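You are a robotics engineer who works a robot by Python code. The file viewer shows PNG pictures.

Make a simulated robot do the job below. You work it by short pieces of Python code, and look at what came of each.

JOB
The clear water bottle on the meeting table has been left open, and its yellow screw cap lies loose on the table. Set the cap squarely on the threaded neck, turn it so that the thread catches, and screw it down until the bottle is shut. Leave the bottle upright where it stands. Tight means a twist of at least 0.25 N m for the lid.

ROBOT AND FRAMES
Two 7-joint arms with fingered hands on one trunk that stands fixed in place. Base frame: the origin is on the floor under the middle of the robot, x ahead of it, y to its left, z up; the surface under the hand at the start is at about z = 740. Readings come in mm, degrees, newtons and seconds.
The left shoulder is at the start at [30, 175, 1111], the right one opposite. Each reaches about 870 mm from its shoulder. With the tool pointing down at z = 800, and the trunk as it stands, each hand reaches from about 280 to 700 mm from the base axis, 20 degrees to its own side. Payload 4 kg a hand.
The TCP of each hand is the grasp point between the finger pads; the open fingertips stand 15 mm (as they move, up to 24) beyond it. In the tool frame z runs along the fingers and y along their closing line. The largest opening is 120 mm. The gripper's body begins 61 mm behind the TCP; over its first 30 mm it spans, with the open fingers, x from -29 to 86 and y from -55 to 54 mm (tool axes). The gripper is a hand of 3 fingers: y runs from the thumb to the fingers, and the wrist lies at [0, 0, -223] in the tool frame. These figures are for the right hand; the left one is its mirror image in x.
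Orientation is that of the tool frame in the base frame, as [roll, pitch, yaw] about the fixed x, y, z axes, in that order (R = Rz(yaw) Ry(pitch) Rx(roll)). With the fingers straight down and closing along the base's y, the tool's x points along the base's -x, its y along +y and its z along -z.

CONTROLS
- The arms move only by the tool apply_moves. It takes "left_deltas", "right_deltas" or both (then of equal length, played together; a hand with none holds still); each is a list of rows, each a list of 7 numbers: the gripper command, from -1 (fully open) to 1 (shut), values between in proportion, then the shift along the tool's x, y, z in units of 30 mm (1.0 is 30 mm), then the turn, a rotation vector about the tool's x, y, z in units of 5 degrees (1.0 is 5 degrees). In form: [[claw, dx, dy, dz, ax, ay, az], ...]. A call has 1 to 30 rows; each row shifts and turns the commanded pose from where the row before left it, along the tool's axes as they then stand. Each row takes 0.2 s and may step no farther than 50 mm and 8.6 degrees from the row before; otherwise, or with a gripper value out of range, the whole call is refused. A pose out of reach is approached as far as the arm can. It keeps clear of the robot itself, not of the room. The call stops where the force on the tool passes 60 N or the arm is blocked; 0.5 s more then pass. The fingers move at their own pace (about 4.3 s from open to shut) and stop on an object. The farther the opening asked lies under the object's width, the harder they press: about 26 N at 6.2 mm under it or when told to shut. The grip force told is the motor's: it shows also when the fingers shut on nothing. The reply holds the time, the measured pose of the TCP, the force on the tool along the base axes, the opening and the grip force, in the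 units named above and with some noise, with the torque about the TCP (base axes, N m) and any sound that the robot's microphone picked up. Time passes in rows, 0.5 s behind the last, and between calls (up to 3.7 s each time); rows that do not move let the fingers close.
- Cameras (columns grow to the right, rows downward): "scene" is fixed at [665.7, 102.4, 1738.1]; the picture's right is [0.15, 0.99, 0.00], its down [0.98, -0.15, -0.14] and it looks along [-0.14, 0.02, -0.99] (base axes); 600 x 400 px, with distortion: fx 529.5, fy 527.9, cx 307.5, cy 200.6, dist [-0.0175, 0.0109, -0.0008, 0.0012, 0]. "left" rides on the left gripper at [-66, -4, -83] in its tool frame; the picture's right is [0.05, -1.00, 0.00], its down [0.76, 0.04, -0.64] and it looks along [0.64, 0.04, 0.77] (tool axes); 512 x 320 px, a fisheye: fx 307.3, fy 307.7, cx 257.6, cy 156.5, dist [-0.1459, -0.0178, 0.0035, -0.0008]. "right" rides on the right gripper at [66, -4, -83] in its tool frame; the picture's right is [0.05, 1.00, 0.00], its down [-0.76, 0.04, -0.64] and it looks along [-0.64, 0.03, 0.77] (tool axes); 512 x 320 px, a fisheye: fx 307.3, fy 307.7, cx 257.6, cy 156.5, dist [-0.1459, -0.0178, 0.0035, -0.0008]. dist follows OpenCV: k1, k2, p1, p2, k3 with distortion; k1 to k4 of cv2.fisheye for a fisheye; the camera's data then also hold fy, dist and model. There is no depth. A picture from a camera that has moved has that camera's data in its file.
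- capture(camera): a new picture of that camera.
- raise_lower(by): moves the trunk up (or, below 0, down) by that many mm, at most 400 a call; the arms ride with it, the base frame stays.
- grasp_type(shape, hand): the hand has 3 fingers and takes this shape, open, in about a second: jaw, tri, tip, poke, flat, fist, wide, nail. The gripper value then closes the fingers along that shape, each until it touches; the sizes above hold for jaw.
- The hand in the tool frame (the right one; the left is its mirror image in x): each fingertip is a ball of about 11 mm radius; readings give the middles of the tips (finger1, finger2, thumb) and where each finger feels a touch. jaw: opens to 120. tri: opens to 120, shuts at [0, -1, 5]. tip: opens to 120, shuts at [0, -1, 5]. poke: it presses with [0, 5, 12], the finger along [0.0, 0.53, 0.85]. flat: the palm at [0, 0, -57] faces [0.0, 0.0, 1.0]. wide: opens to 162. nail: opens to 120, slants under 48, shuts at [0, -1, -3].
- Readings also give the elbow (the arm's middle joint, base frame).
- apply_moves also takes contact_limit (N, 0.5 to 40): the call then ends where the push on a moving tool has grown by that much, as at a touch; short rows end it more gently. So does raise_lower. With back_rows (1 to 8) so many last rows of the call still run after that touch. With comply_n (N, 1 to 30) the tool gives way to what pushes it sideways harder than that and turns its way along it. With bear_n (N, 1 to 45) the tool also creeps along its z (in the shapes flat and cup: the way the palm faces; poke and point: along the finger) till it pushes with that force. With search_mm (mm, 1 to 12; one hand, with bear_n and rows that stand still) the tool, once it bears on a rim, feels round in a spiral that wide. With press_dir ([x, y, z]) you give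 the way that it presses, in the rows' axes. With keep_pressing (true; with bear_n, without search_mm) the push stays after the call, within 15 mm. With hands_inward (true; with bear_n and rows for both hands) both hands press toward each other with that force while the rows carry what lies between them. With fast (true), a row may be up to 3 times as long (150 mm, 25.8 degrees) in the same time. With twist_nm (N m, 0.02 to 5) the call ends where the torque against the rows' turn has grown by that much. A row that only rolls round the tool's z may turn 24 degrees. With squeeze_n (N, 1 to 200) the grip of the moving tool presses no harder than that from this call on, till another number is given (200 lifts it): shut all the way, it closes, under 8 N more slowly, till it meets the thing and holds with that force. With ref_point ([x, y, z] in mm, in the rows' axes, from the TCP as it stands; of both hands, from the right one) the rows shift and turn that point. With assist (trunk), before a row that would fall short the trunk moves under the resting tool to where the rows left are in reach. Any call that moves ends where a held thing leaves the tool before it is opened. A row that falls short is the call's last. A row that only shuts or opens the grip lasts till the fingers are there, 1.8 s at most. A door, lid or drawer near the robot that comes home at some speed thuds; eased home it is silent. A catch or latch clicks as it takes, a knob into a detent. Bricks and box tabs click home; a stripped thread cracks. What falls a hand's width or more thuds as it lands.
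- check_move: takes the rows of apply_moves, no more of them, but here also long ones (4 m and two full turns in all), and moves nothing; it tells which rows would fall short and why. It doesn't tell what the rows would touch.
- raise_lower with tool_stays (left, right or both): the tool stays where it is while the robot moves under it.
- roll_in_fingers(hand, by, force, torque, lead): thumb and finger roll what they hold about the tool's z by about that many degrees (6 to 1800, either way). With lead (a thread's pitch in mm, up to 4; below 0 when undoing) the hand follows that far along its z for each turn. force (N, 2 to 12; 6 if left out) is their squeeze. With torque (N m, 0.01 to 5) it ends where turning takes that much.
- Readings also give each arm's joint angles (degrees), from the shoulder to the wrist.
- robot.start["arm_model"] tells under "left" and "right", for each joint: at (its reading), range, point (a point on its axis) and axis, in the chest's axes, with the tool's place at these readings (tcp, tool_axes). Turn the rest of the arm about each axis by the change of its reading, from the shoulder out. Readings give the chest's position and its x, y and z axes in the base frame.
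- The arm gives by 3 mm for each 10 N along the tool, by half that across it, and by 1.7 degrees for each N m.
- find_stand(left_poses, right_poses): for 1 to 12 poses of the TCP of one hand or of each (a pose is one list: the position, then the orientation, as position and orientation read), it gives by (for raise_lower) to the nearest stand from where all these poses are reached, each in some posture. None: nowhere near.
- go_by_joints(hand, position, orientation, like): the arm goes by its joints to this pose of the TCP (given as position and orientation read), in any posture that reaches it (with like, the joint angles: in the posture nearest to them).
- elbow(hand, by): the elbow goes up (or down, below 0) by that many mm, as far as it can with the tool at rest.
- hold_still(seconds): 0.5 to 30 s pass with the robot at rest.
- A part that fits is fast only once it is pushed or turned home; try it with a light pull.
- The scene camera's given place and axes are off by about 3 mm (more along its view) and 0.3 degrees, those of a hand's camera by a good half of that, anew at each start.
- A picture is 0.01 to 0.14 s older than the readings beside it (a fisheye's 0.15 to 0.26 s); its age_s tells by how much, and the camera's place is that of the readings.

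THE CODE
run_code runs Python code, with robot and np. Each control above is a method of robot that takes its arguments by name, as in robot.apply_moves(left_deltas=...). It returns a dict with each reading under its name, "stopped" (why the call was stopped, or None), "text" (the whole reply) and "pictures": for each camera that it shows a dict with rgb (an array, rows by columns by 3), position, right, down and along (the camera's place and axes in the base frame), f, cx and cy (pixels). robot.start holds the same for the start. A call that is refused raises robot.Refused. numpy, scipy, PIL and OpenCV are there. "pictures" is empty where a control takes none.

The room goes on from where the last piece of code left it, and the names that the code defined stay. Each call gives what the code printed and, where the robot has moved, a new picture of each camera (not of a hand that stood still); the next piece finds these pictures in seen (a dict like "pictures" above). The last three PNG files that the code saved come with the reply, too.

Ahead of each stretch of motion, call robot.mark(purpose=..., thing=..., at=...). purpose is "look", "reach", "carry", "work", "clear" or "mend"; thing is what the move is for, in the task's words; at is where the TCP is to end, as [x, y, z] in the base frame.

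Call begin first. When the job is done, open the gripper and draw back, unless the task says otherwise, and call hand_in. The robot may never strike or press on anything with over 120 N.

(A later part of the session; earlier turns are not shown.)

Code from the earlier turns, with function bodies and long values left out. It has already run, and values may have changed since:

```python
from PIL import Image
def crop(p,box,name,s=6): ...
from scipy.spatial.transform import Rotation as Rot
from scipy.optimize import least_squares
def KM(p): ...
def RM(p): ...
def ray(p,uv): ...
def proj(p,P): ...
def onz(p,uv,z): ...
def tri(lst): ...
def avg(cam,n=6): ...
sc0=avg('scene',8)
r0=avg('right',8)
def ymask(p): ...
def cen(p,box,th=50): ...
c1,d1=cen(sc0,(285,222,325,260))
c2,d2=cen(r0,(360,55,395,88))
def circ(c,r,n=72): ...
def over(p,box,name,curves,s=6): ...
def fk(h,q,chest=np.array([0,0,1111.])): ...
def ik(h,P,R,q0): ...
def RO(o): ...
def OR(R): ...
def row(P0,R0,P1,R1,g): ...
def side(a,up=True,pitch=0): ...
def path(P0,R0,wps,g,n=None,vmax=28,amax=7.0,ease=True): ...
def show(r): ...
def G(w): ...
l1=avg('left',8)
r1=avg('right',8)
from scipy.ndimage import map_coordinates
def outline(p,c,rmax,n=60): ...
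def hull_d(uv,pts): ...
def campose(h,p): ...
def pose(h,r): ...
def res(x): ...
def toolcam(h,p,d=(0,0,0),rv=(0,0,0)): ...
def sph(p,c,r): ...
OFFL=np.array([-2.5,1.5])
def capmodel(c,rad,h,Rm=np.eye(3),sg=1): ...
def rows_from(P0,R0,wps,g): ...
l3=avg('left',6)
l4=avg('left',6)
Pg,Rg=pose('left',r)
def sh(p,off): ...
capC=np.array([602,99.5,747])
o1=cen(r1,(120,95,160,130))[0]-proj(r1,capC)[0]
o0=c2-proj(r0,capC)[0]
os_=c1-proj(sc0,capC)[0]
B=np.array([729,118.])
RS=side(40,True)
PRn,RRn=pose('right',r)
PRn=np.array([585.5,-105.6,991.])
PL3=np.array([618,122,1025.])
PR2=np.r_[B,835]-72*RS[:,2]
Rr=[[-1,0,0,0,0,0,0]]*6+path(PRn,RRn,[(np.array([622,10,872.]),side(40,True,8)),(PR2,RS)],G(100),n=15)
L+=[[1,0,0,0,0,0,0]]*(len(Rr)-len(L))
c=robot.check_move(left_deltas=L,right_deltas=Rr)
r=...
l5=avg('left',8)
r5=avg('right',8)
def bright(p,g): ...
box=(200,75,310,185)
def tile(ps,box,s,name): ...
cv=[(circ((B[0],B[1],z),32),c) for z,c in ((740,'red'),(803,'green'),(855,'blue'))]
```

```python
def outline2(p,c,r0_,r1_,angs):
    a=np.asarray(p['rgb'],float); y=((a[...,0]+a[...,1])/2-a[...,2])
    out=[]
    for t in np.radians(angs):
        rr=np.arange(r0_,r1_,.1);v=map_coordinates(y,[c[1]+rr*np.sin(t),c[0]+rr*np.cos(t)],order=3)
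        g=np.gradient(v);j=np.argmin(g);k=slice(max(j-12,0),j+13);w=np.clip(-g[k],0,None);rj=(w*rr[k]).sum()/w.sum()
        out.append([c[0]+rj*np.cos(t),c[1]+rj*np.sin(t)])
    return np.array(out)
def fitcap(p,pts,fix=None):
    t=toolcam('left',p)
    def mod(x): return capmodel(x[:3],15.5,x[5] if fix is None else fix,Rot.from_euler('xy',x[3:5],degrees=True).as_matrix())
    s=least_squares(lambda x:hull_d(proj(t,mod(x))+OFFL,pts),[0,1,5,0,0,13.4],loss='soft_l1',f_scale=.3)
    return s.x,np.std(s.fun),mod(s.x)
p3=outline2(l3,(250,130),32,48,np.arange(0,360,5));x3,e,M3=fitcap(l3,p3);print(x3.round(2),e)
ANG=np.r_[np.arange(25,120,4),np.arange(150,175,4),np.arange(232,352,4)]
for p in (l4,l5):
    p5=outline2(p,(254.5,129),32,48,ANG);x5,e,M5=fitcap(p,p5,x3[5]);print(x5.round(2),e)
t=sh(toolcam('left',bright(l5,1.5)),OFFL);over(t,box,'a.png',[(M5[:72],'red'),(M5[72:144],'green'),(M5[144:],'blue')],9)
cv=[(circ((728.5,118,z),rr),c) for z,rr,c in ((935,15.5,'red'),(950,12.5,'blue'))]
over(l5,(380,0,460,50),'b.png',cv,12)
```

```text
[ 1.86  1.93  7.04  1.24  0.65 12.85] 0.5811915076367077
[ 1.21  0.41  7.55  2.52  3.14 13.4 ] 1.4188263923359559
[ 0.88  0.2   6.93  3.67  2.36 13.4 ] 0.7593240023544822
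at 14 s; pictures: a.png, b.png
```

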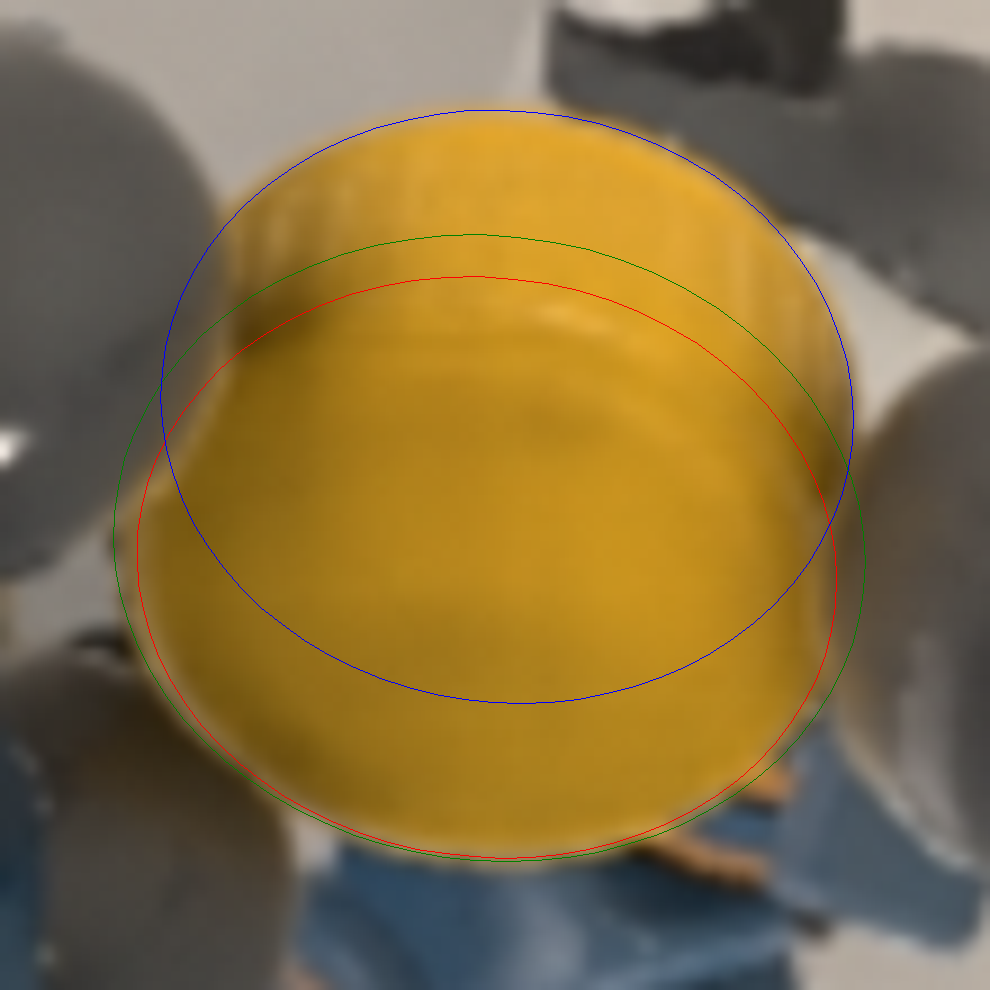

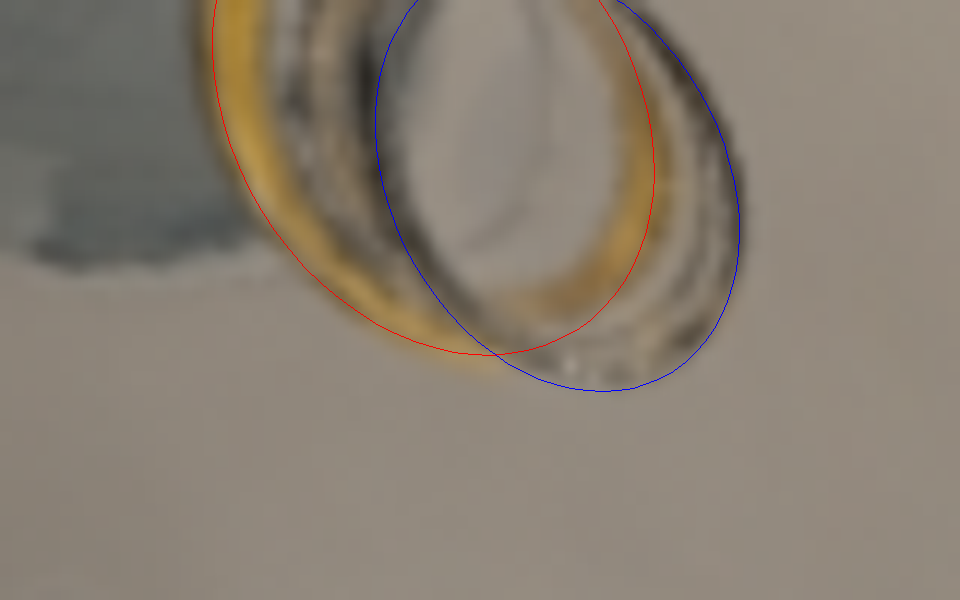

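```python
Pn,Rn=pose('right',r);print(Pn,Rn.round(3))
B=np.array([728.3,118.])
PR3=np.r_[B,835]-RS@np.array([0,-1,3.])
Rr=path(Pn,Rn,[(PR3,RS)],G(82),n=7)
c=robot.check_move(right_deltas=Rr);print(c['text'])
robot.mark(purpose='reach',thing='water bottle',at=list(PR3))
r=robot.apply_moves(right_deltas=Rr);show(r)
r6=avg('right',6);t=toolcam('right',r6)
over(t,(60,0,480,260),'c.png',[(sph(t,c,11),'red') for c in r['right_fingertips']]+[(circ((0,0,z),32.3)[:,[2,1,0]]+[0,-1,3],'green') for z in (19.5,-31)],3)
```

```text
[673.86701622  71.44926505 836.63128904] [[ 0.003  0.642  0.767]
 [ 0.003 -0.767  0.642]
 [ 1.     0.    -0.004]]
every row is in reach
right fingertips at the last pose, as now bent (base frame): [[769.0, 73.0, 849.0], [769.0, 73.0, 819.0], [689.0, 165.0, 834.0]]
time_s: 16.1
left_position: [618.3, 119.6, 1023.6]
left_orientation: [177.5, -0.1, -115.2]
left_ft_force: [-0.1, 0.4, -0.3]
left_torque: [-0.04, -0.02, -0.01]
left_width: 20.9
left_gripper_force: 5.7
left_shape: jaw
left_fingertips: [[-15.5, 20.0, 4.9], [14.8, 21.4, 4.4], [0.0, -24.0, 3.5]]
left_touch: [[-10.4, 12.9, 6.4], [10.0, 13.8, 7.3], [0.2, -14.2, 4.3]]
left_joint angles: [-18.9, 59.1, -24.1, 47.1, -0.3, 80.6, 160.5]
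left_elbow: [320.2, 145.5, 1274.9]
right_position: [726.5, 115.1, 833.0]
right_orientation: [-153.4, -89.9, 13.5]
right_ft_force: [-0.7, -1.0, 0.5]
right_torque: [0.0, 0.01, 0.02]
right_width: 81.6
right_gripper_force: 0.1
right_shape: jaw
right_fingertips: [[14.6, 51.3, 5.2], [-15.1, 51.2, 5.5], [0.5, -53.9, 2.9]]
right_joint angles: [18.1, 109.2, 56.7, 48.9, -92.4, -24.8, 81.9]
right_elbow: [330.2, -190.7, 968.9]
right joints allow a turn about the tool's z of: [90.0, -260.0]
trunk travel left (down, up): [-173.0, 367.0]
chest position: [0.9, 1.0, 1112.1]
chest axes: [[1.0, 0.0, -0.0006], [0.0, 1.0, -0.0001], [0.0006, 0.0001, 1.0]]
at 16 s; pictures: scene, right, c.png
```

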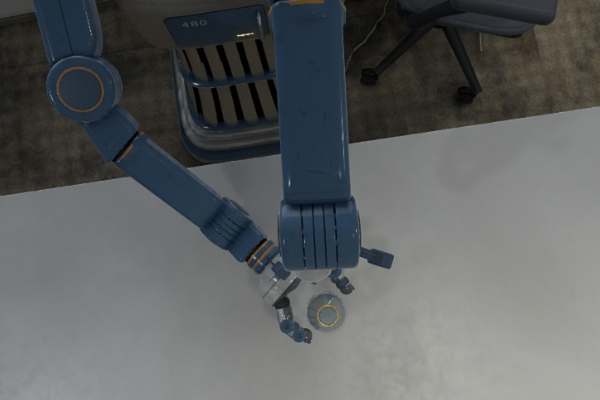

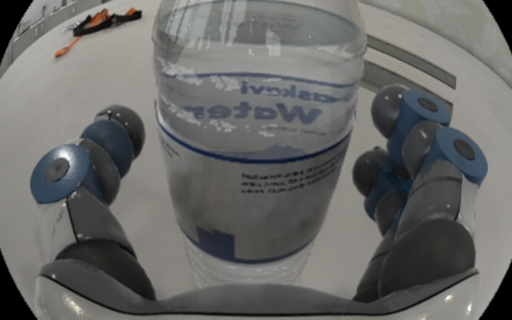

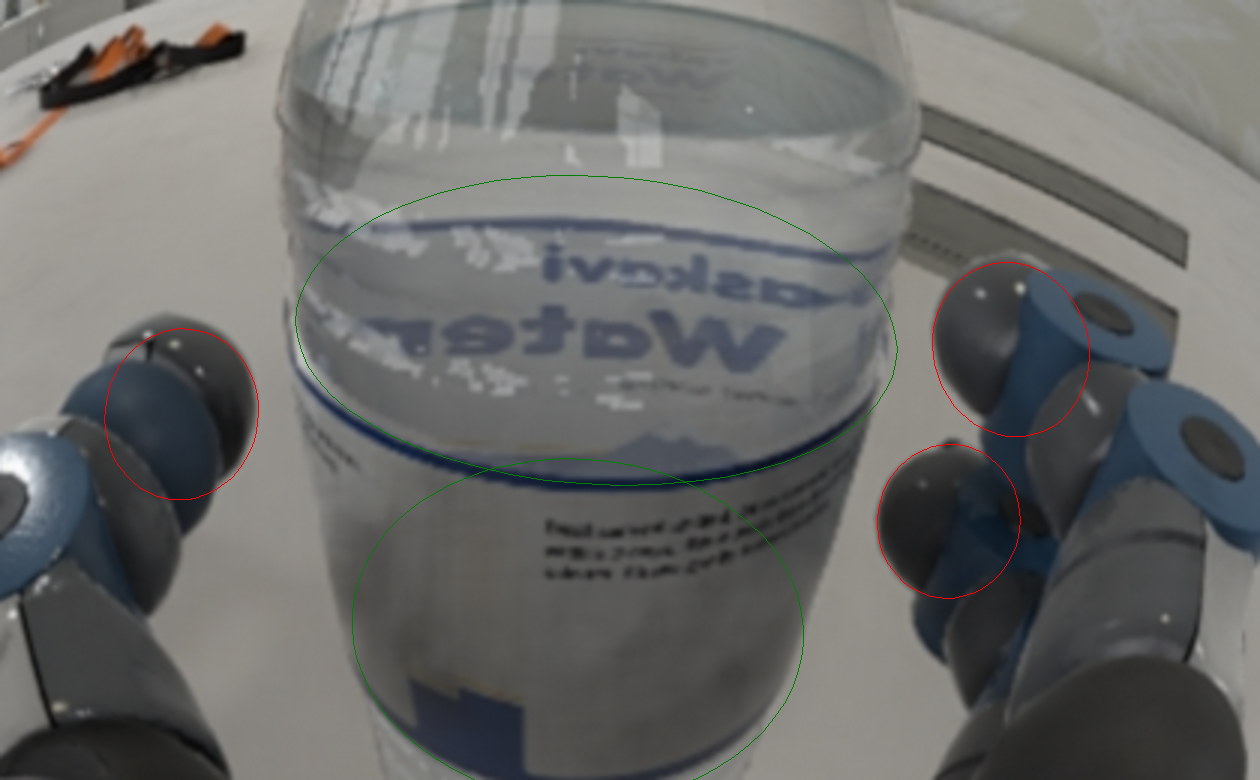

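```python
robot.mark(purpose='reach',thing='water bottle',at=list(PR3))
r=robot.apply_moves(right_deltas=[[1,0,0,0,0,0,0]]*2,squeeze_n=16);show(r)
l7=avg('left',6);sc7=avg('scene',6);r7=avg('right',6)
tile([l5,l7],(380,0,460,50),8,'a.png');tile([sc0,sc7],(300,285,355,340),10,'b.png')
```

```text
time_s: 17.9
left_position: [618.2, 119.6, 1023.7]
left_orientation: [177.5, -0.1, -115.2]
left_ft_force: [0.9, -0.8, 0.6]
left_mean force: [0.11, 0.01, -0.18]
left_torque: [0.0, 0.0, -0.03]
left_width: 20.6
left_gripper_force: 6.5
left_shape: jaw
left_fingertips: [[-15.5, 20.0, 4.9], [16.5, 19.6, 6.2], [0.0, -24.0, 3.5]]
left_touch: [[-10.2, 12.9, 6.0], [10.8, 12.7, 7.1], [0.6, -13.9, 4.7]]
left_joint angles: [-18.9, 59.1, -24.1, 47.0, -0.3, 80.6, 160.5]
left_elbow: [320.2, 145.5, 1274.9]
right_position: [727.0, 115.9, 834.1]
right_orientation: [-137.2, -89.9, -2.8]
right_ft_force: [-0.8, 0.8, 1.0]
right_mean force: [-0.09, 0.16, 0.12]
right_torque: [0.03, 0.01, 0.01]
right_width: 55.5
right_gripper_force: 15.8
right_shape: jaw
right_fingertips: [[14.9, 39.6, 5.0], [-15.8, 38.2, 5.5], [0.0, -38.6, 3.2]]
right_touch: [[14.4, 29.4, 5.2], [-15.1, 29.3, 5.3], [-0.8, -29.8, 2.4]]
right_joint angles: [18.1, 109.3, 56.9, 49.0, -92.3, -24.7, 81.6]
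right_elbow: [330.2, -190.7, 968.9]
right joints allow a turn about the tool's z of: [90.0, -260.0]
trunk travel left (down, up): [-173.0, 367.0]
chest position: [0.9, 1.0, 1112.1]
chest axes: [[1.0, 0.0, -0.0005], [0.0, 1.0, -0.0001], [0.0005, 0.0001, 1.0]]
at 18 s; pictures: scene, right, a.png, b.png
```

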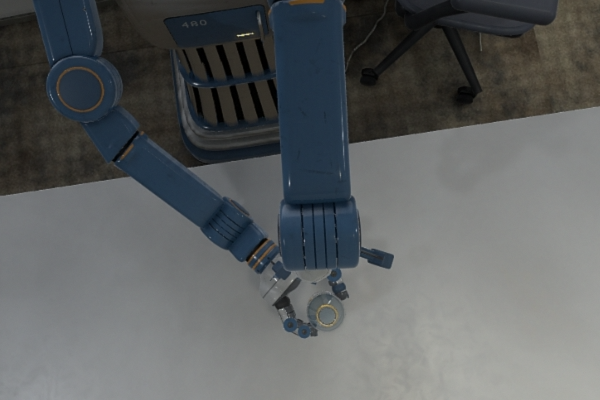

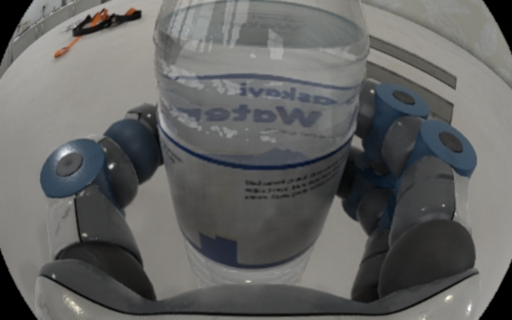

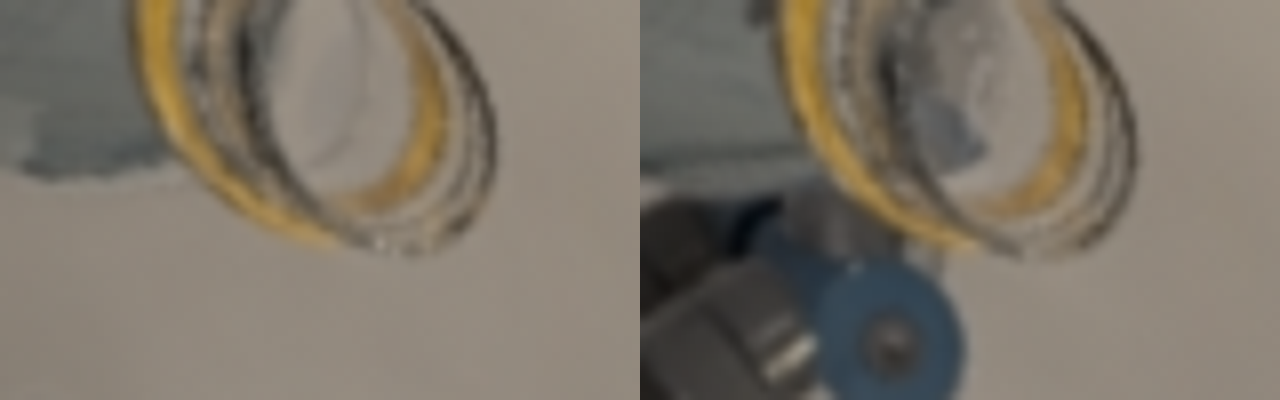

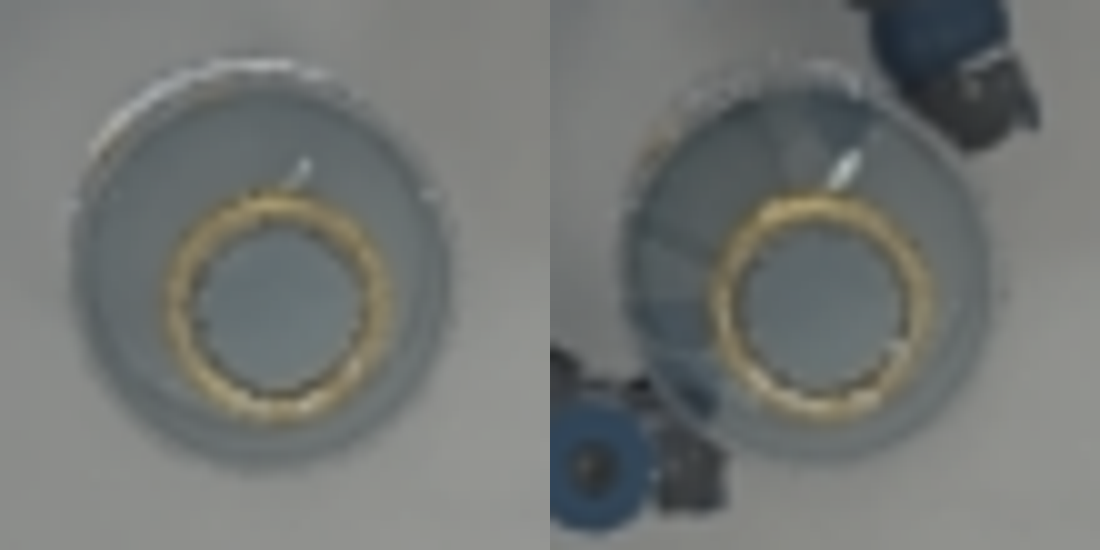

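```python
Pn,Rn=pose('right',r);PRhome=np.array([726.7,115.4,834.])
Pl,Rl=pose('left',r)
axT=Rg.T@np.array([0,0,-1.]); axT=Rot.from_euler('y',1.0,degrees=True).apply(axT); print(axT)
chk=[row(Pl,Rl,[637,120,962],Rl,1)]+[[1,0,0,0]+list(axT*30/5)]*11
print(robot.check_move(left_deltas=chk)['text'])
d=np.array([-92,2,0.])
fr=[0,.02,.09,.21,.35,.5,.65,.79,.91,.98,1,1,1];hz=[2.5,5.5,7,7,7,7,7,7,6.5,5,3,1.2,0]
Rr=rows_from(PRhome,RS,[(PRhome+d*f+[0,0,h],RS) for f,h in zip(fr,hz)],1)
c=robot.check_move(right_deltas=Rr);print(c['text'])
if 'every row' in c['text']:
    robot.mark(purpose='carry',thing='water bottle',at=list(PRhome+d))
    r=robot.apply_moves(right_deltas=Rr+[[1,0,0,0,0,0,0]]*2);show(r)
    l8=avg('left',8);r8=avg('right',6)
    crop(l8,(200,0,380,130),'a.png',7);tile([r7,r8],(100,0,420,300),2,'b.png')
```

```text
[ 0.01724077 -0.04663179  0.99876335]
every row is in reach
left fingertips at the last pose, as now bent (base frame): [[614.0, 134.0, 960.0], [617.0, 103.0, 959.0], [659.0, 123.0, 959.0]]
every row is in reach
right fingertips at the last pose, as now bent (base frame): [[663.0, 91.0, 849.0], [663.0, 92.0, 819.0], [612.0, 149.0, 834.0]]
time_s: 21.0
left_position: [618.4, 119.6, 1023.6]
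left_orientation: [177.5, -0.1, -115.2]
left_ft_force: [-0.1, 0.2, -0.5]
left_mean force: [0.15, -0.15, -0.38]
left_torque: [0.0, 0.01, 0.01]
left_width: 20.6
left_gripper_force: 6.8
left_shape: jaw
left_fingertips: [[-15.0, 19.4, 5.1], [15.2, 19.8, 4.3], [0.3, -25.0, 4.0]]
left_touch: [[-10.1, 12.2, 5.9], [9.5, 12.9, 5.6], [-0.1, -15.5, 6.0]]
left_joint angles: [-18.9, 59.1, -24.1, 47.0, -0.3, 80.7, 160.5]
left_elbow: [319.6, 142.9, 1272.8]
right_position: [633.4, 118.3, 834.1]
right_orientation: [-140.0, -90.0, -0.1]
right_ft_force: [0.6, 0.4, -1.8]
right_mean force: [0.47, 0.31, -1.51]
right_torque: [0.01, 0.01, 0.03]
right_width: 55.5
right_gripper_force: 16.0
right_shape: jaw
right_fingertips: [[15.9, 38.3, 4.3], [-15.8, 38.2, 5.5], [0.0, -38.6, 3.2]]
right_touch: [[15.8, 30.2, 4.7], [-14.8, 29.7, 4.4], [0.5, -30.3, 1.9]]
right_joint angles: [30.2, 104.9, 50.7, 80.3, -61.0, -33.3, 43.9]
right_elbow: [317.0, -263.0, 964.8]
right joints allow a turn about the tool's z of: [140.0, -310.0]
trunk travel left (down, up): [-173.0, 367.0]
chest position: [1.1, 1.0, 1111.7]
chest axes: [[1.0, 0.0, -0.0007], [0.0, 1.0, -0.0001], [0.0007, 0.0001, 1.0]]
at 21 s; pictures: scene, right, a.png, b.png
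```

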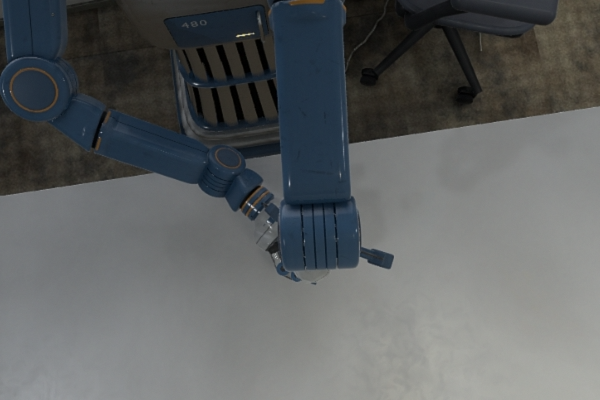

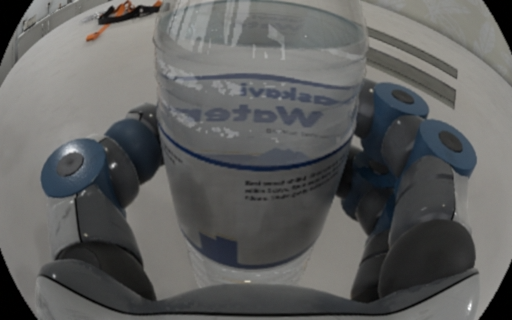

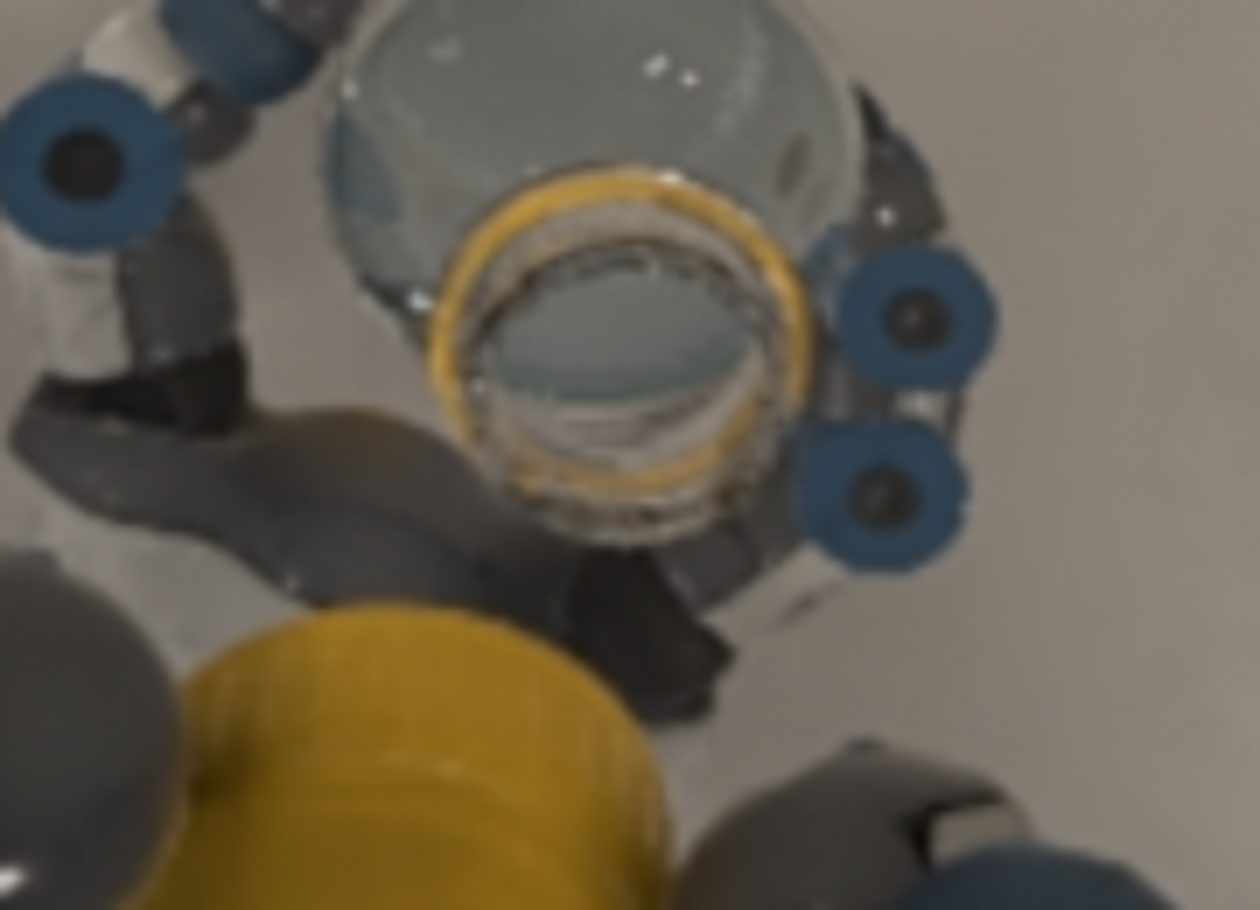

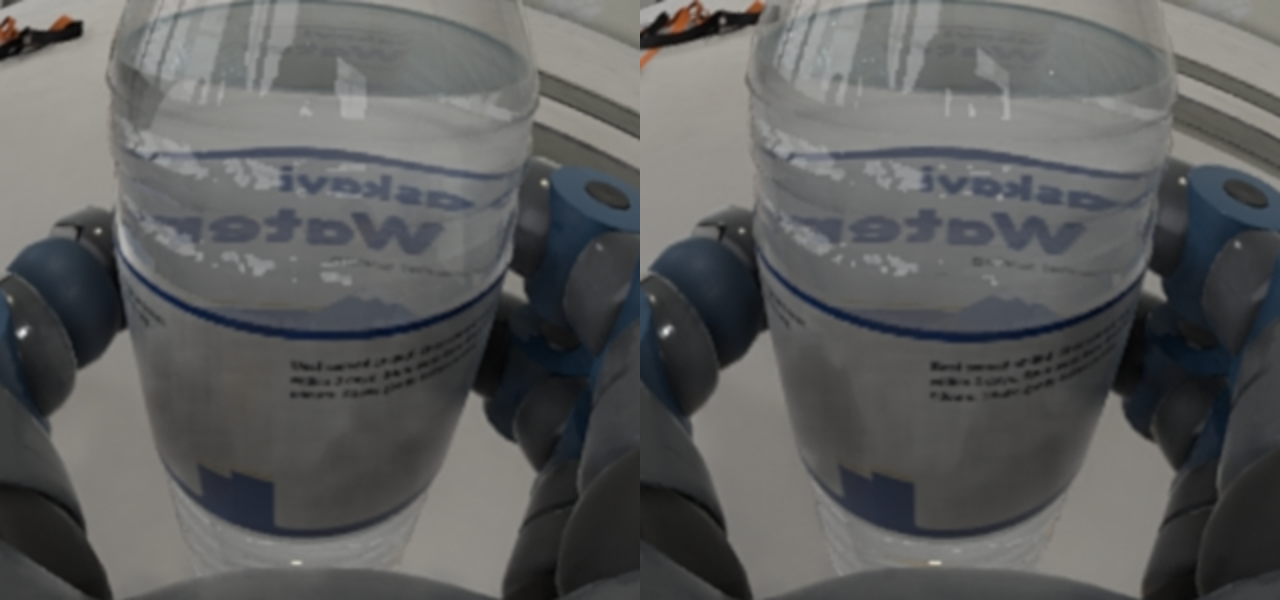

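```python
DL=np.array([-0.4,-0.9,0.35])
def wcam(p,P,R):
    t=toolcam('left',p,DL);q=dict(t);q['position']=P+R@t['position']
    for k in ('right','down','along'):q[k]=R@t[k]
    return q
Pl,Rl=pose('left',r);print(Pl,OR(Rl),campose('left',l5)[0],campose('left',l7)[0],campose('left',l8)[0])
w7=wcam(l7,Pl,Rl);w8=wcam(l8,Pl,Rl)
def ridge(p,c,rad,angs,hw=4):
    a=np.asarray(p['rgb'],float); y=((a[...,0]+a[...,1])/2-a[...,2]);out=[]
    cc=proj(p,c)[0]
    for t in np.radians(angs):
        u=proj(p,np.array(c)+rad*np.array([np.cos(t),np.sin(t),0]))[0]
        u2=proj(p,np.array(c)+rad*np.array([np.cos(t+.01),np.sin(t+.01),0]))[0];n=np.array([(u2-u)[1],-(u2-u)[0]]);n/=np.linalg.norm(n)
        s=np.arange(-hw,hw,.1);q=u+np.outer(s,n)
        if q[:,1].min()<0: continue
        v=map_coordinates(y,[q[:,1],q[:,0]],order=1);w=np.clip(v-.6*v.max(),0,None)
        if v.max()>35: out.append((w@q)/w.sum())
    return np.array(out)
def near(p,c): d=p['position']-c;return np.degrees(np.arctan2(d[1],d[0]))
c7=np.array([728.5,117.5,937]);c8=np.array([635.5,120,937])
q7=ridge(w7,c7,15,near(w7,c7)+np.arange(-90,91,6),5);q8=ridge(w8,c8,15,near(w8,c8)+np.arange(-90,91,6),5)
def cd(p,c,rad,q): return hull_d(proj(p,circ(c,rad,240)),q)
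f=lambda x:np.r_[cd(w7,[x[0],x[1],x[4]],x[5],q7)/.2,cd(w8,x[2:5],x[5],q8)/.2,(x[2:4]-x[:2]-[-92.7,2.4])/.6]
s=least_squares(f,[728,118,635,120,937,15]);print(s.x.round(2),np.std(s.fun),np.sqrt(np.diag(np.linalg.inv(s.jac.T@s.jac))).round(2))
x=s.x;nb=x.copy()
over(w8,(250,10,330,90),'a.png',[(circ(x[2:5],x[5]),'red'),(circ(x[2:5]+[0,0,13],12.5),'blue')],12)
over(w7,(380,0,460,50),'b.png',[(circ([x[0],x[1],x[4]],x[5]),'red'),(circ([x[0],x[1],x[4]+13],12.5),'blue')],12)
```

```text
[ 619.23806389  120.40352289 1023.34222022] [ 1.77398284e+02 -8.07341871e-03 -1.15157482e+02] [ 619.96411526  121.21775046 1023.18226041] [ 619.89025609  121.2056658  1023.17938772] [ 620.07612778  121.20704578 1023.08444044]
[728.76 117.15 636.05 118.92 938.15  14.94] 0.6598801455985267 [0.48 0.4  0.13 0.38 1.1  0.11]
at 21 s; pictures: a.png, b.png
```

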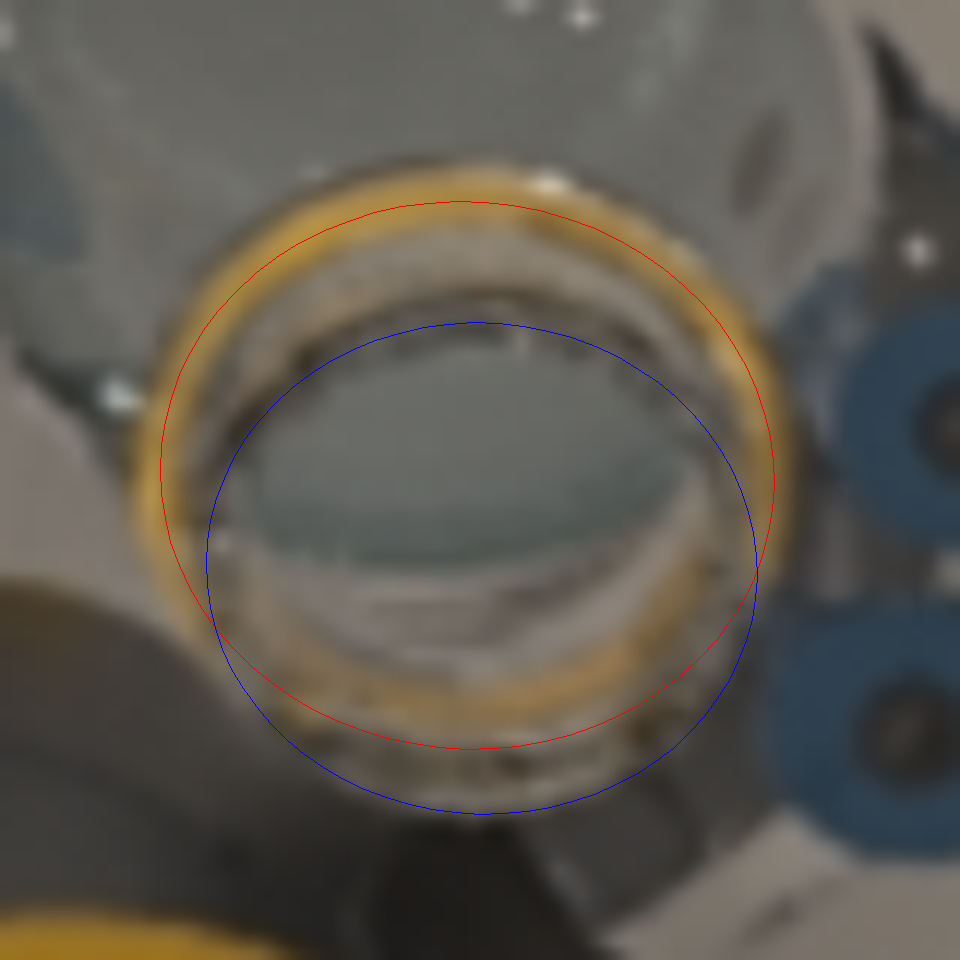

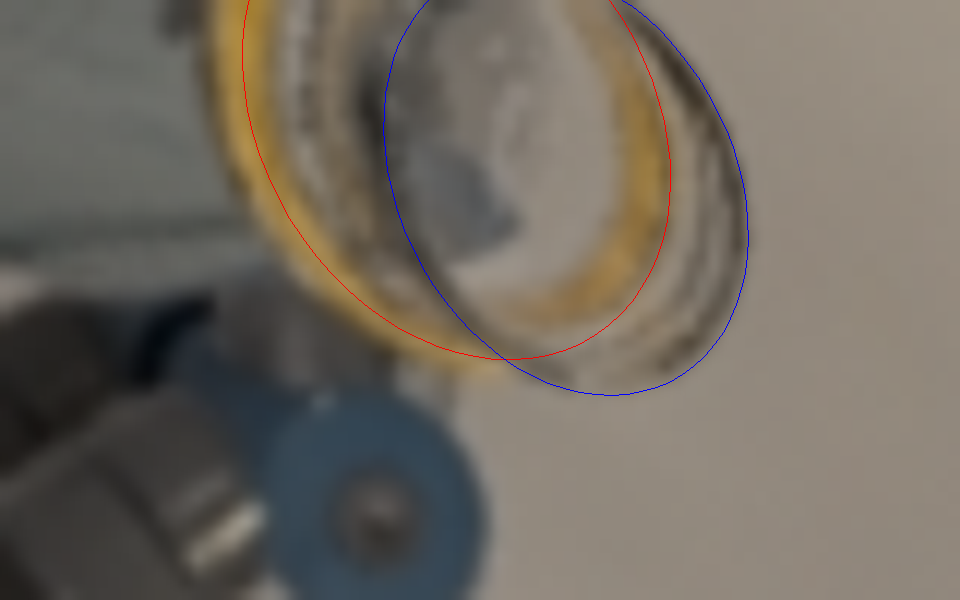

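```python
capTop=np.array([0,1.0,5.8]);capBot=capTop+13*axT
def level(R,ax):
    v=R@ax;w=np.cross(v,[0,0,-1.]);return Rot.from_rotvec(w/np.linalg.norm(w)*np.arcsin(np.linalg.norm(w))).as_matrix()@R
RLs=level(Rl,axT);print(OR(RLs))
N=np.array([636.0,119.1,950.])
PL4=N+[0,0,6]-RLs@capBot
robot.mark(purpose='carry',thing='yellow screw cap',at=list(PL4))
r=robot.apply_moves(left_deltas=path(Pl,Rl,[(PL4,RLs)],1,n=6));show(r)
l9=avg('left',8);P9,R9=pose('left',r);print(PL4,P9,OR(R9))
w9=wcam(l9,(P9+PL4)/2,R9)
q9=ridge(w9,nb[2:5],nb[5],near(w9,nb[2:5])+np.arange(-60,61,5),4)
s=least_squares(lambda x:cd(w9,[x[0],x[1],nb[4]],nb[5],q9),nb[2:4]);print(s.x,np.std(s.fun),'cap bottom',(P9+PL4)/2+R9@capBot)
cb=(P9+PL4)/2+R9@capBot
over(bright(w9,1.5),(200,60,310,180),'a.png',[(circ([*s.x,nb[4]],nb[5]),'red'),(circ([*s.x,950],12.5),'blue'),(circ(cb,15.5),'green'),(circ(cb+[0,0,12],15.3),'green')],9)
```

```text
[ 177.32682856    0.98787217 -115.15809346]
time_s: 22.7
left_position: [636.7, 119.4, 976.6]
left_orientation: [177.4, 1.1, -115.1]
left_ft_force: [-0.2, 0.5, -0.3]
left_torque: [0.0, 0.02, 0.0]
left_width: 20.4
left_gripper_force: 7.4
left_shape: jaw
left_fingertips: [[-15.0, 19.4, 5.1], [15.2, 19.8, 4.3], [-0.2, -23.9, 3.3]]
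left_touch: [[-9.5, 12.0, 6.2], [10.6, 13.0, 6.1], [-0.1, -15.6, 6.2]]
left_joint angles: [-16.5, 65.7, -24.1, 42.4, 0.0, 78.2, 160.6]
left_elbow: [339.4, 140.9, 1238.6]
right_position: [633.2, 118.3, 834.0]
right_orientation: [-133.1, -89.8, -7.0]
right_ft_force: [0.8, 0.6, -0.5]
right_torque: [0.04, 0.05, 0.02]
right_width: 55.5
right_gripper_force: 15.8
right_shape: jaw
right_fingertips: [[15.9, 38.3, 4.3], [-15.8, 38.2, 5.5], [0.0, -38.6, 3.2]]
right_touch: [[15.9, 30.5, 4.9], [-14.7, 29.7, 5.1], [0.5, -30.6, 1.5]]
right_joint angles: [30.3, 104.9, 50.7, 80.3, -60.9, -33.3, 43.9]
right_elbow: [317.0, -263.0, 964.8]
left joints allow a turn about the tool's z of: [350.0, -10.0]
trunk travel left (down, up): [-173.0, 367.0]
chest position: [0.9, 0.9, 1111.6]
chest axes: [[1.0, 0.0, -0.0005], [0.0, 1.0, 0.0], [0.0005, 0.0, 1.0]]
[637.10687516 118.47066472 974.74619565] [636.61382354 119.77814164 976.50641454] [ 177.37031627    1.10461901 -115.12814741]
[637.2654782  118.20325617] 0.2264556813085471 cap bottom [635.78225498 119.7817171  956.87939234]
at 23 s; pictures: scene, right, left, a.png
```

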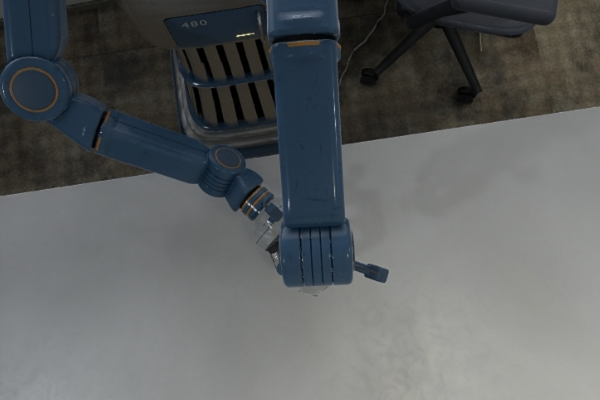

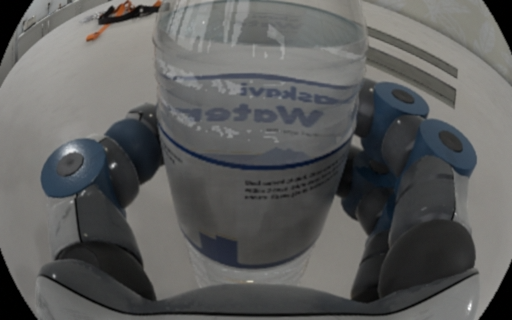

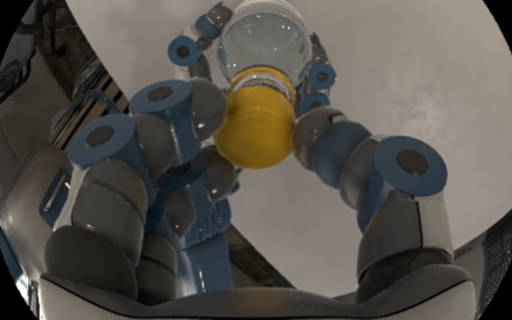

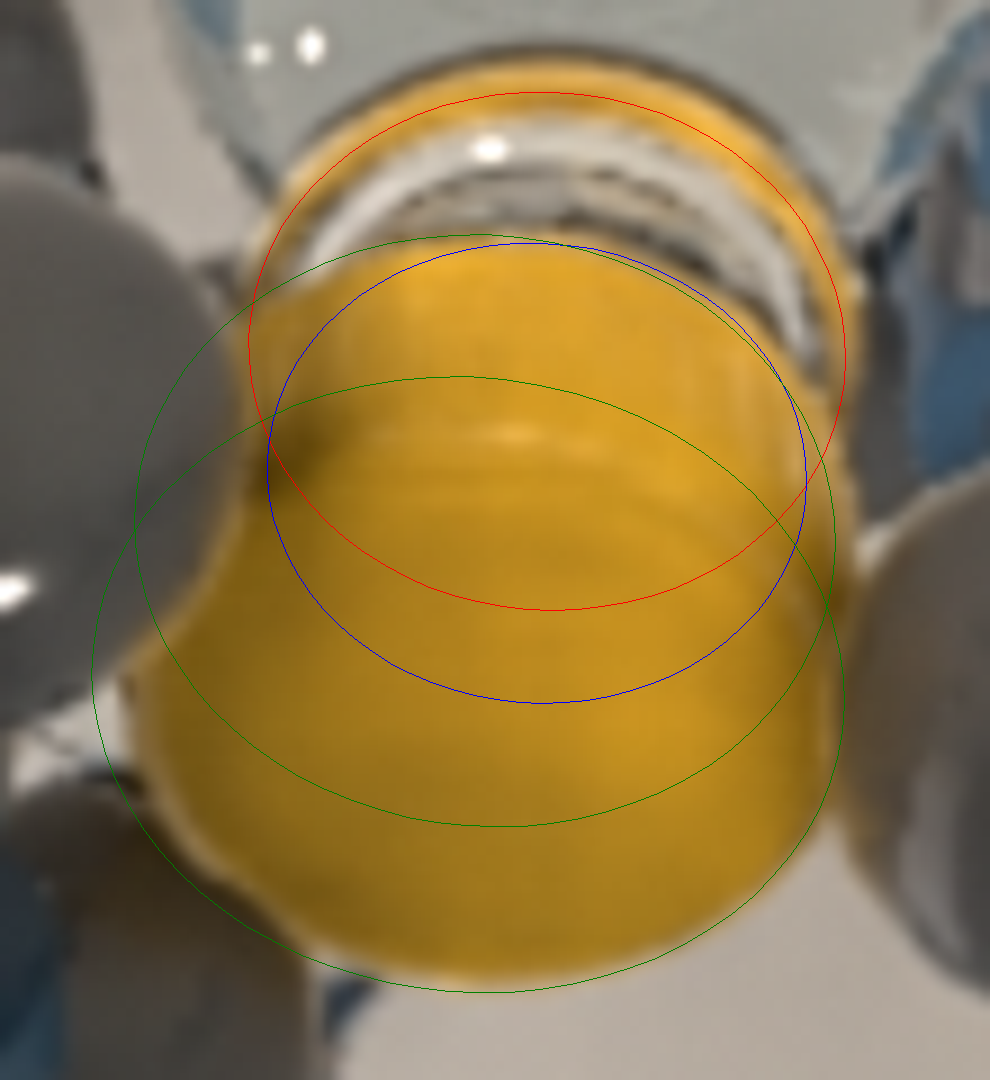

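```python
P0=(P9+PL4)/2;xy=P0[:2]+[0.7,-1.2]
wps=[([*xy,z],R9) for z in (973,971,969,967,965.5,964,962.5,961,959.5,958,956.5)]
robot.mark(purpose='carry',thing='yellow screw cap',at=[*xy,962])
r=robot.apply_moves(left_deltas=rows_from(P0,R9,wps,1),contact_limit=3);show(r)
l10=avg('left',8);P10,R10=pose('left',r);print(P10,OR(R10))
tile([bright(l9,1.5),bright(l10,1.5)],(200,60,310,180),7,'a.png')
```

```text
time_s: 24.9
left_position: [635.6, 118.6, 964.8]
left_orientation: [177.4, 1.1, -115.1]
left_ft_force: [-0.1, -0.4, 0.8]
left_torque: [0.0, 0.0, -0.01]
left_width: 20.9
left_gripper_force: 8.2
left_shape: jaw
left_fingertips: [[-14.4, 20.1, 4.7], [16.0, 20.0, 4.7], [-0.2, -23.9, 3.3]]
left_touch: [[-11.2, 13.0, 6.2], [10.7, 13.4, 6.5], [-0.4, -14.4, 5.3]]
left_joint angles: [-16.4, 66.4, -24.1, 43.1, 0.1, 76.7, 160.7]
left_elbow: [337.2, 136.9, 1234.2]
right_position: [633.2, 118.2, 834.1]
right_orientation: [-124.9, -89.8, -15.1]
right_ft_force: [1.0, -0.8, -0.9]
right_torque: [-0.01, -0.03, -0.01]
right_width: 55.7
right_gripper_force: 16.0
right_shape: jaw
right_fingertips: [[15.1, 38.3, 5.5], [-15.8, 38.2, 5.5], [0.0, -38.6, 3.2]]
right_touch: [[15.6, 30.0, 4.8], [-15.2, 29.4, 5.2], [-0.6, -30.0, 1.3]]
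right_joint angles: [30.3, 104.9, 50.7, 80.3, -61.0, -33.2, 44.0]
right_elbow: [317.0, -263.0, 964.8]
left joints allow a turn about the tool's z of: [350.0, -20.0]
trunk travel left (down, up): [-173.0, 367.0]
chest position: [0.8, 0.9, 1111.6]
chest axes: [[1.0, 0.0, -0.0005], [0.0, 1.0, 0.0], [0.0005, 0.0, 1.0]]
stopped in row 9 (left hand): the force on the tool changed by as much as was asked; the commanded pose now lies on the row's line, as far along as the tool got
[636.47386965 118.77255628 964.38547117] [ 177.38086008    1.12197158 -115.09119104]
at 25 s; pictures: scene, right, left, a.png
```

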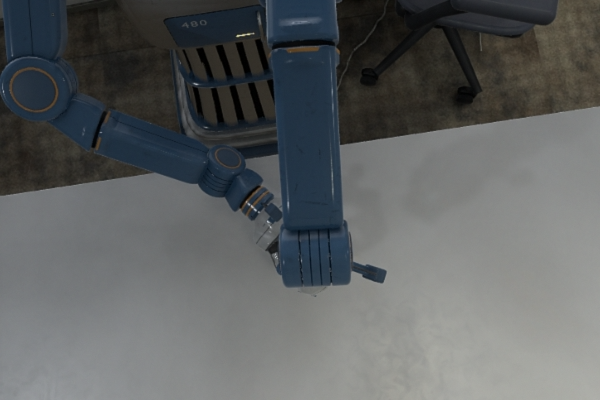

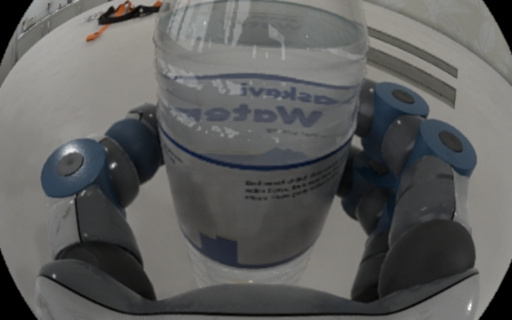

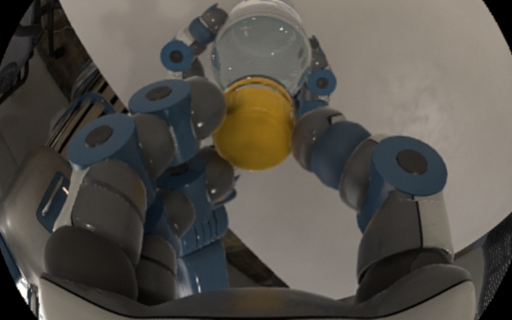

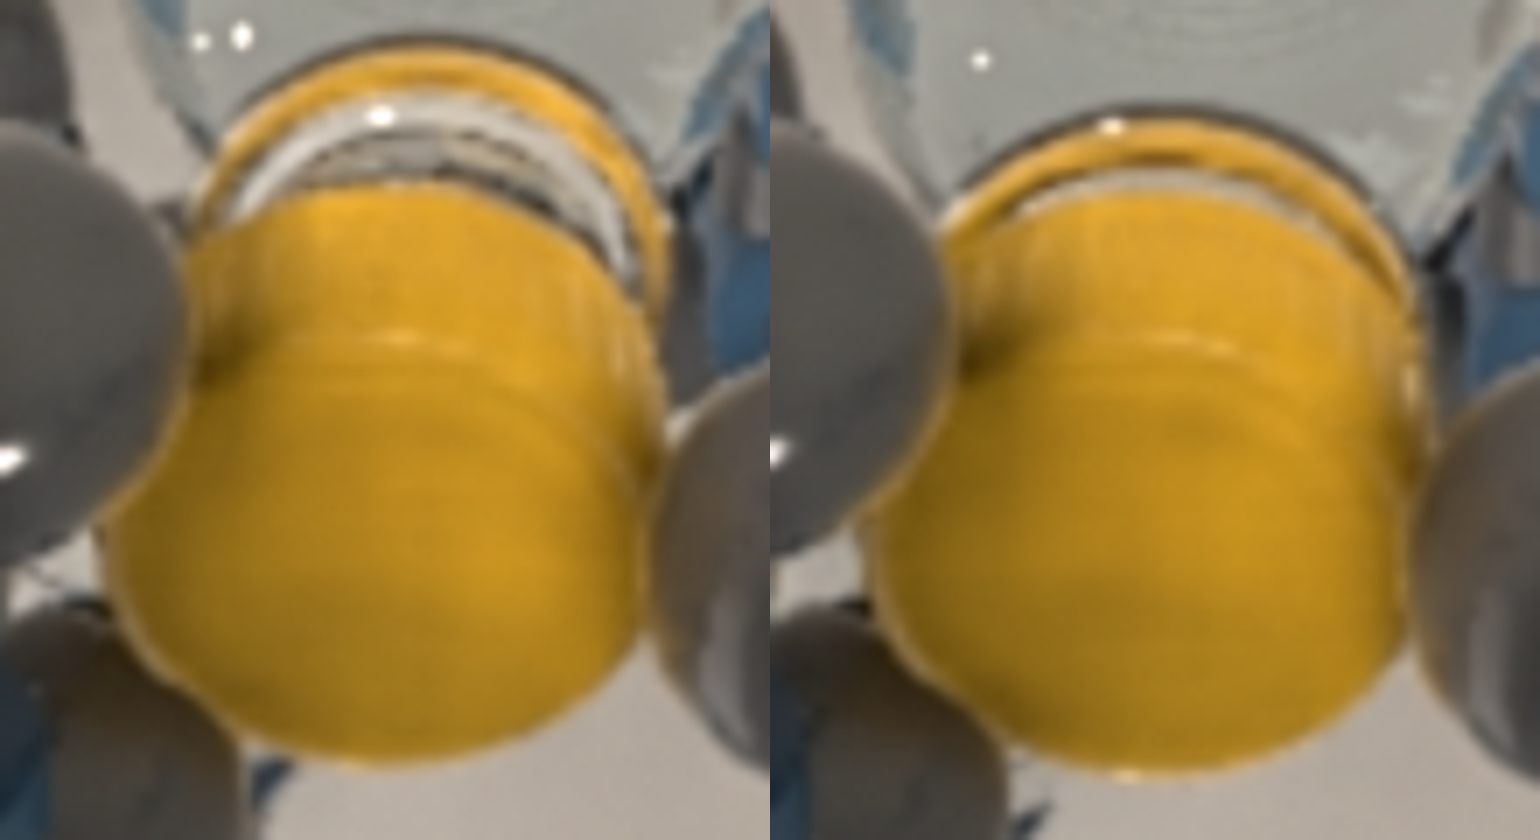

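```python
ax=R10.T@np.array([0,0,-1.]);print(ax)
REF=[0,0.6,5.8]
def turn(deg,step=8.4,g=1):
    n=int(np.ceil(abs(deg)/step));return [[g,0,0,0]+list(map(float,ax*deg/n/5))]*n
def brief(r):
    print('\n'.join(l for l in r['text'].split('\n') if not any(k in l for k in ('elbow','chest','trunk travel','shape'))))
robot.mark(purpose='work',thing='yellow screw cap',at=list(P10-[0,0,2]))
r=robot.apply_moves(left_deltas=turn(168),ref_point=REF,bear_n=4,press_dir=list(map(float,ax)),twist_nm=0.16,squeeze_n=12);brief(r)
l11=avg('left',8);P11,R11=pose('left',r);print(P11,OR(R11))
tile([bright(l10,1.5),bright(l11,1.5)],(200,60,310,180),7,'a.png')
```

```text
[ 0.01958085 -0.04568794  0.99876384]
time_s: 29.4
left_position: [635.9, 117.9, 963.3]
left_orientation: [177.7, 1.0, 76.8]
left_ft_force: [-2.6, 0.3, 3.7]
left_torque: [0.02, -0.05, 0.03]
left_width: 20.2
left_gripper_force: 11.8
left_fingertips: [[-15.0, 18.6, 5.2], [14.8, 19.7, 4.6], [-0.9, -22.9, 2.3]]
left_touch: [[-9.6, 12.8, 6.1], [11.1, 13.2, 5.9], [-0.3, -14.5, 5.5]]
left_joint angles: [-4.5, 59.4, 5.7, 53.7, -25.4, 69.4, 3.6]
right_position: [633.4, 118.1, 834.2]
right_orientation: [-136.9, -89.8, -3.2]
right_ft_force: [3.1, 0.2, -0.1]
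right_torque: [0.02, -0.01, 0.0]
right_width: 55.3
right_gripper_force: 15.9
right_fingertips: [[15.2, 38.7, 4.7], [-15.0, 38.2, 4.5], [0.0, -38.6, 3.2]]
right_touch: [[14.9, 31.4, 6.3], [-15.7, 31.1, 5.0], [0.2, -30.2, 1.7]]
right_joint angles: [30.2, 104.9, 50.7, 80.3, -60.9, -33.3, 43.9]
left joints allow a turn about the tool's z of: [190.0, -190.0]
[635.66303408 117.8784423  962.4444196 ] [177.69289474   0.95615519  76.89176405]
at 29 s; pictures: scene, right, left, a.png
```

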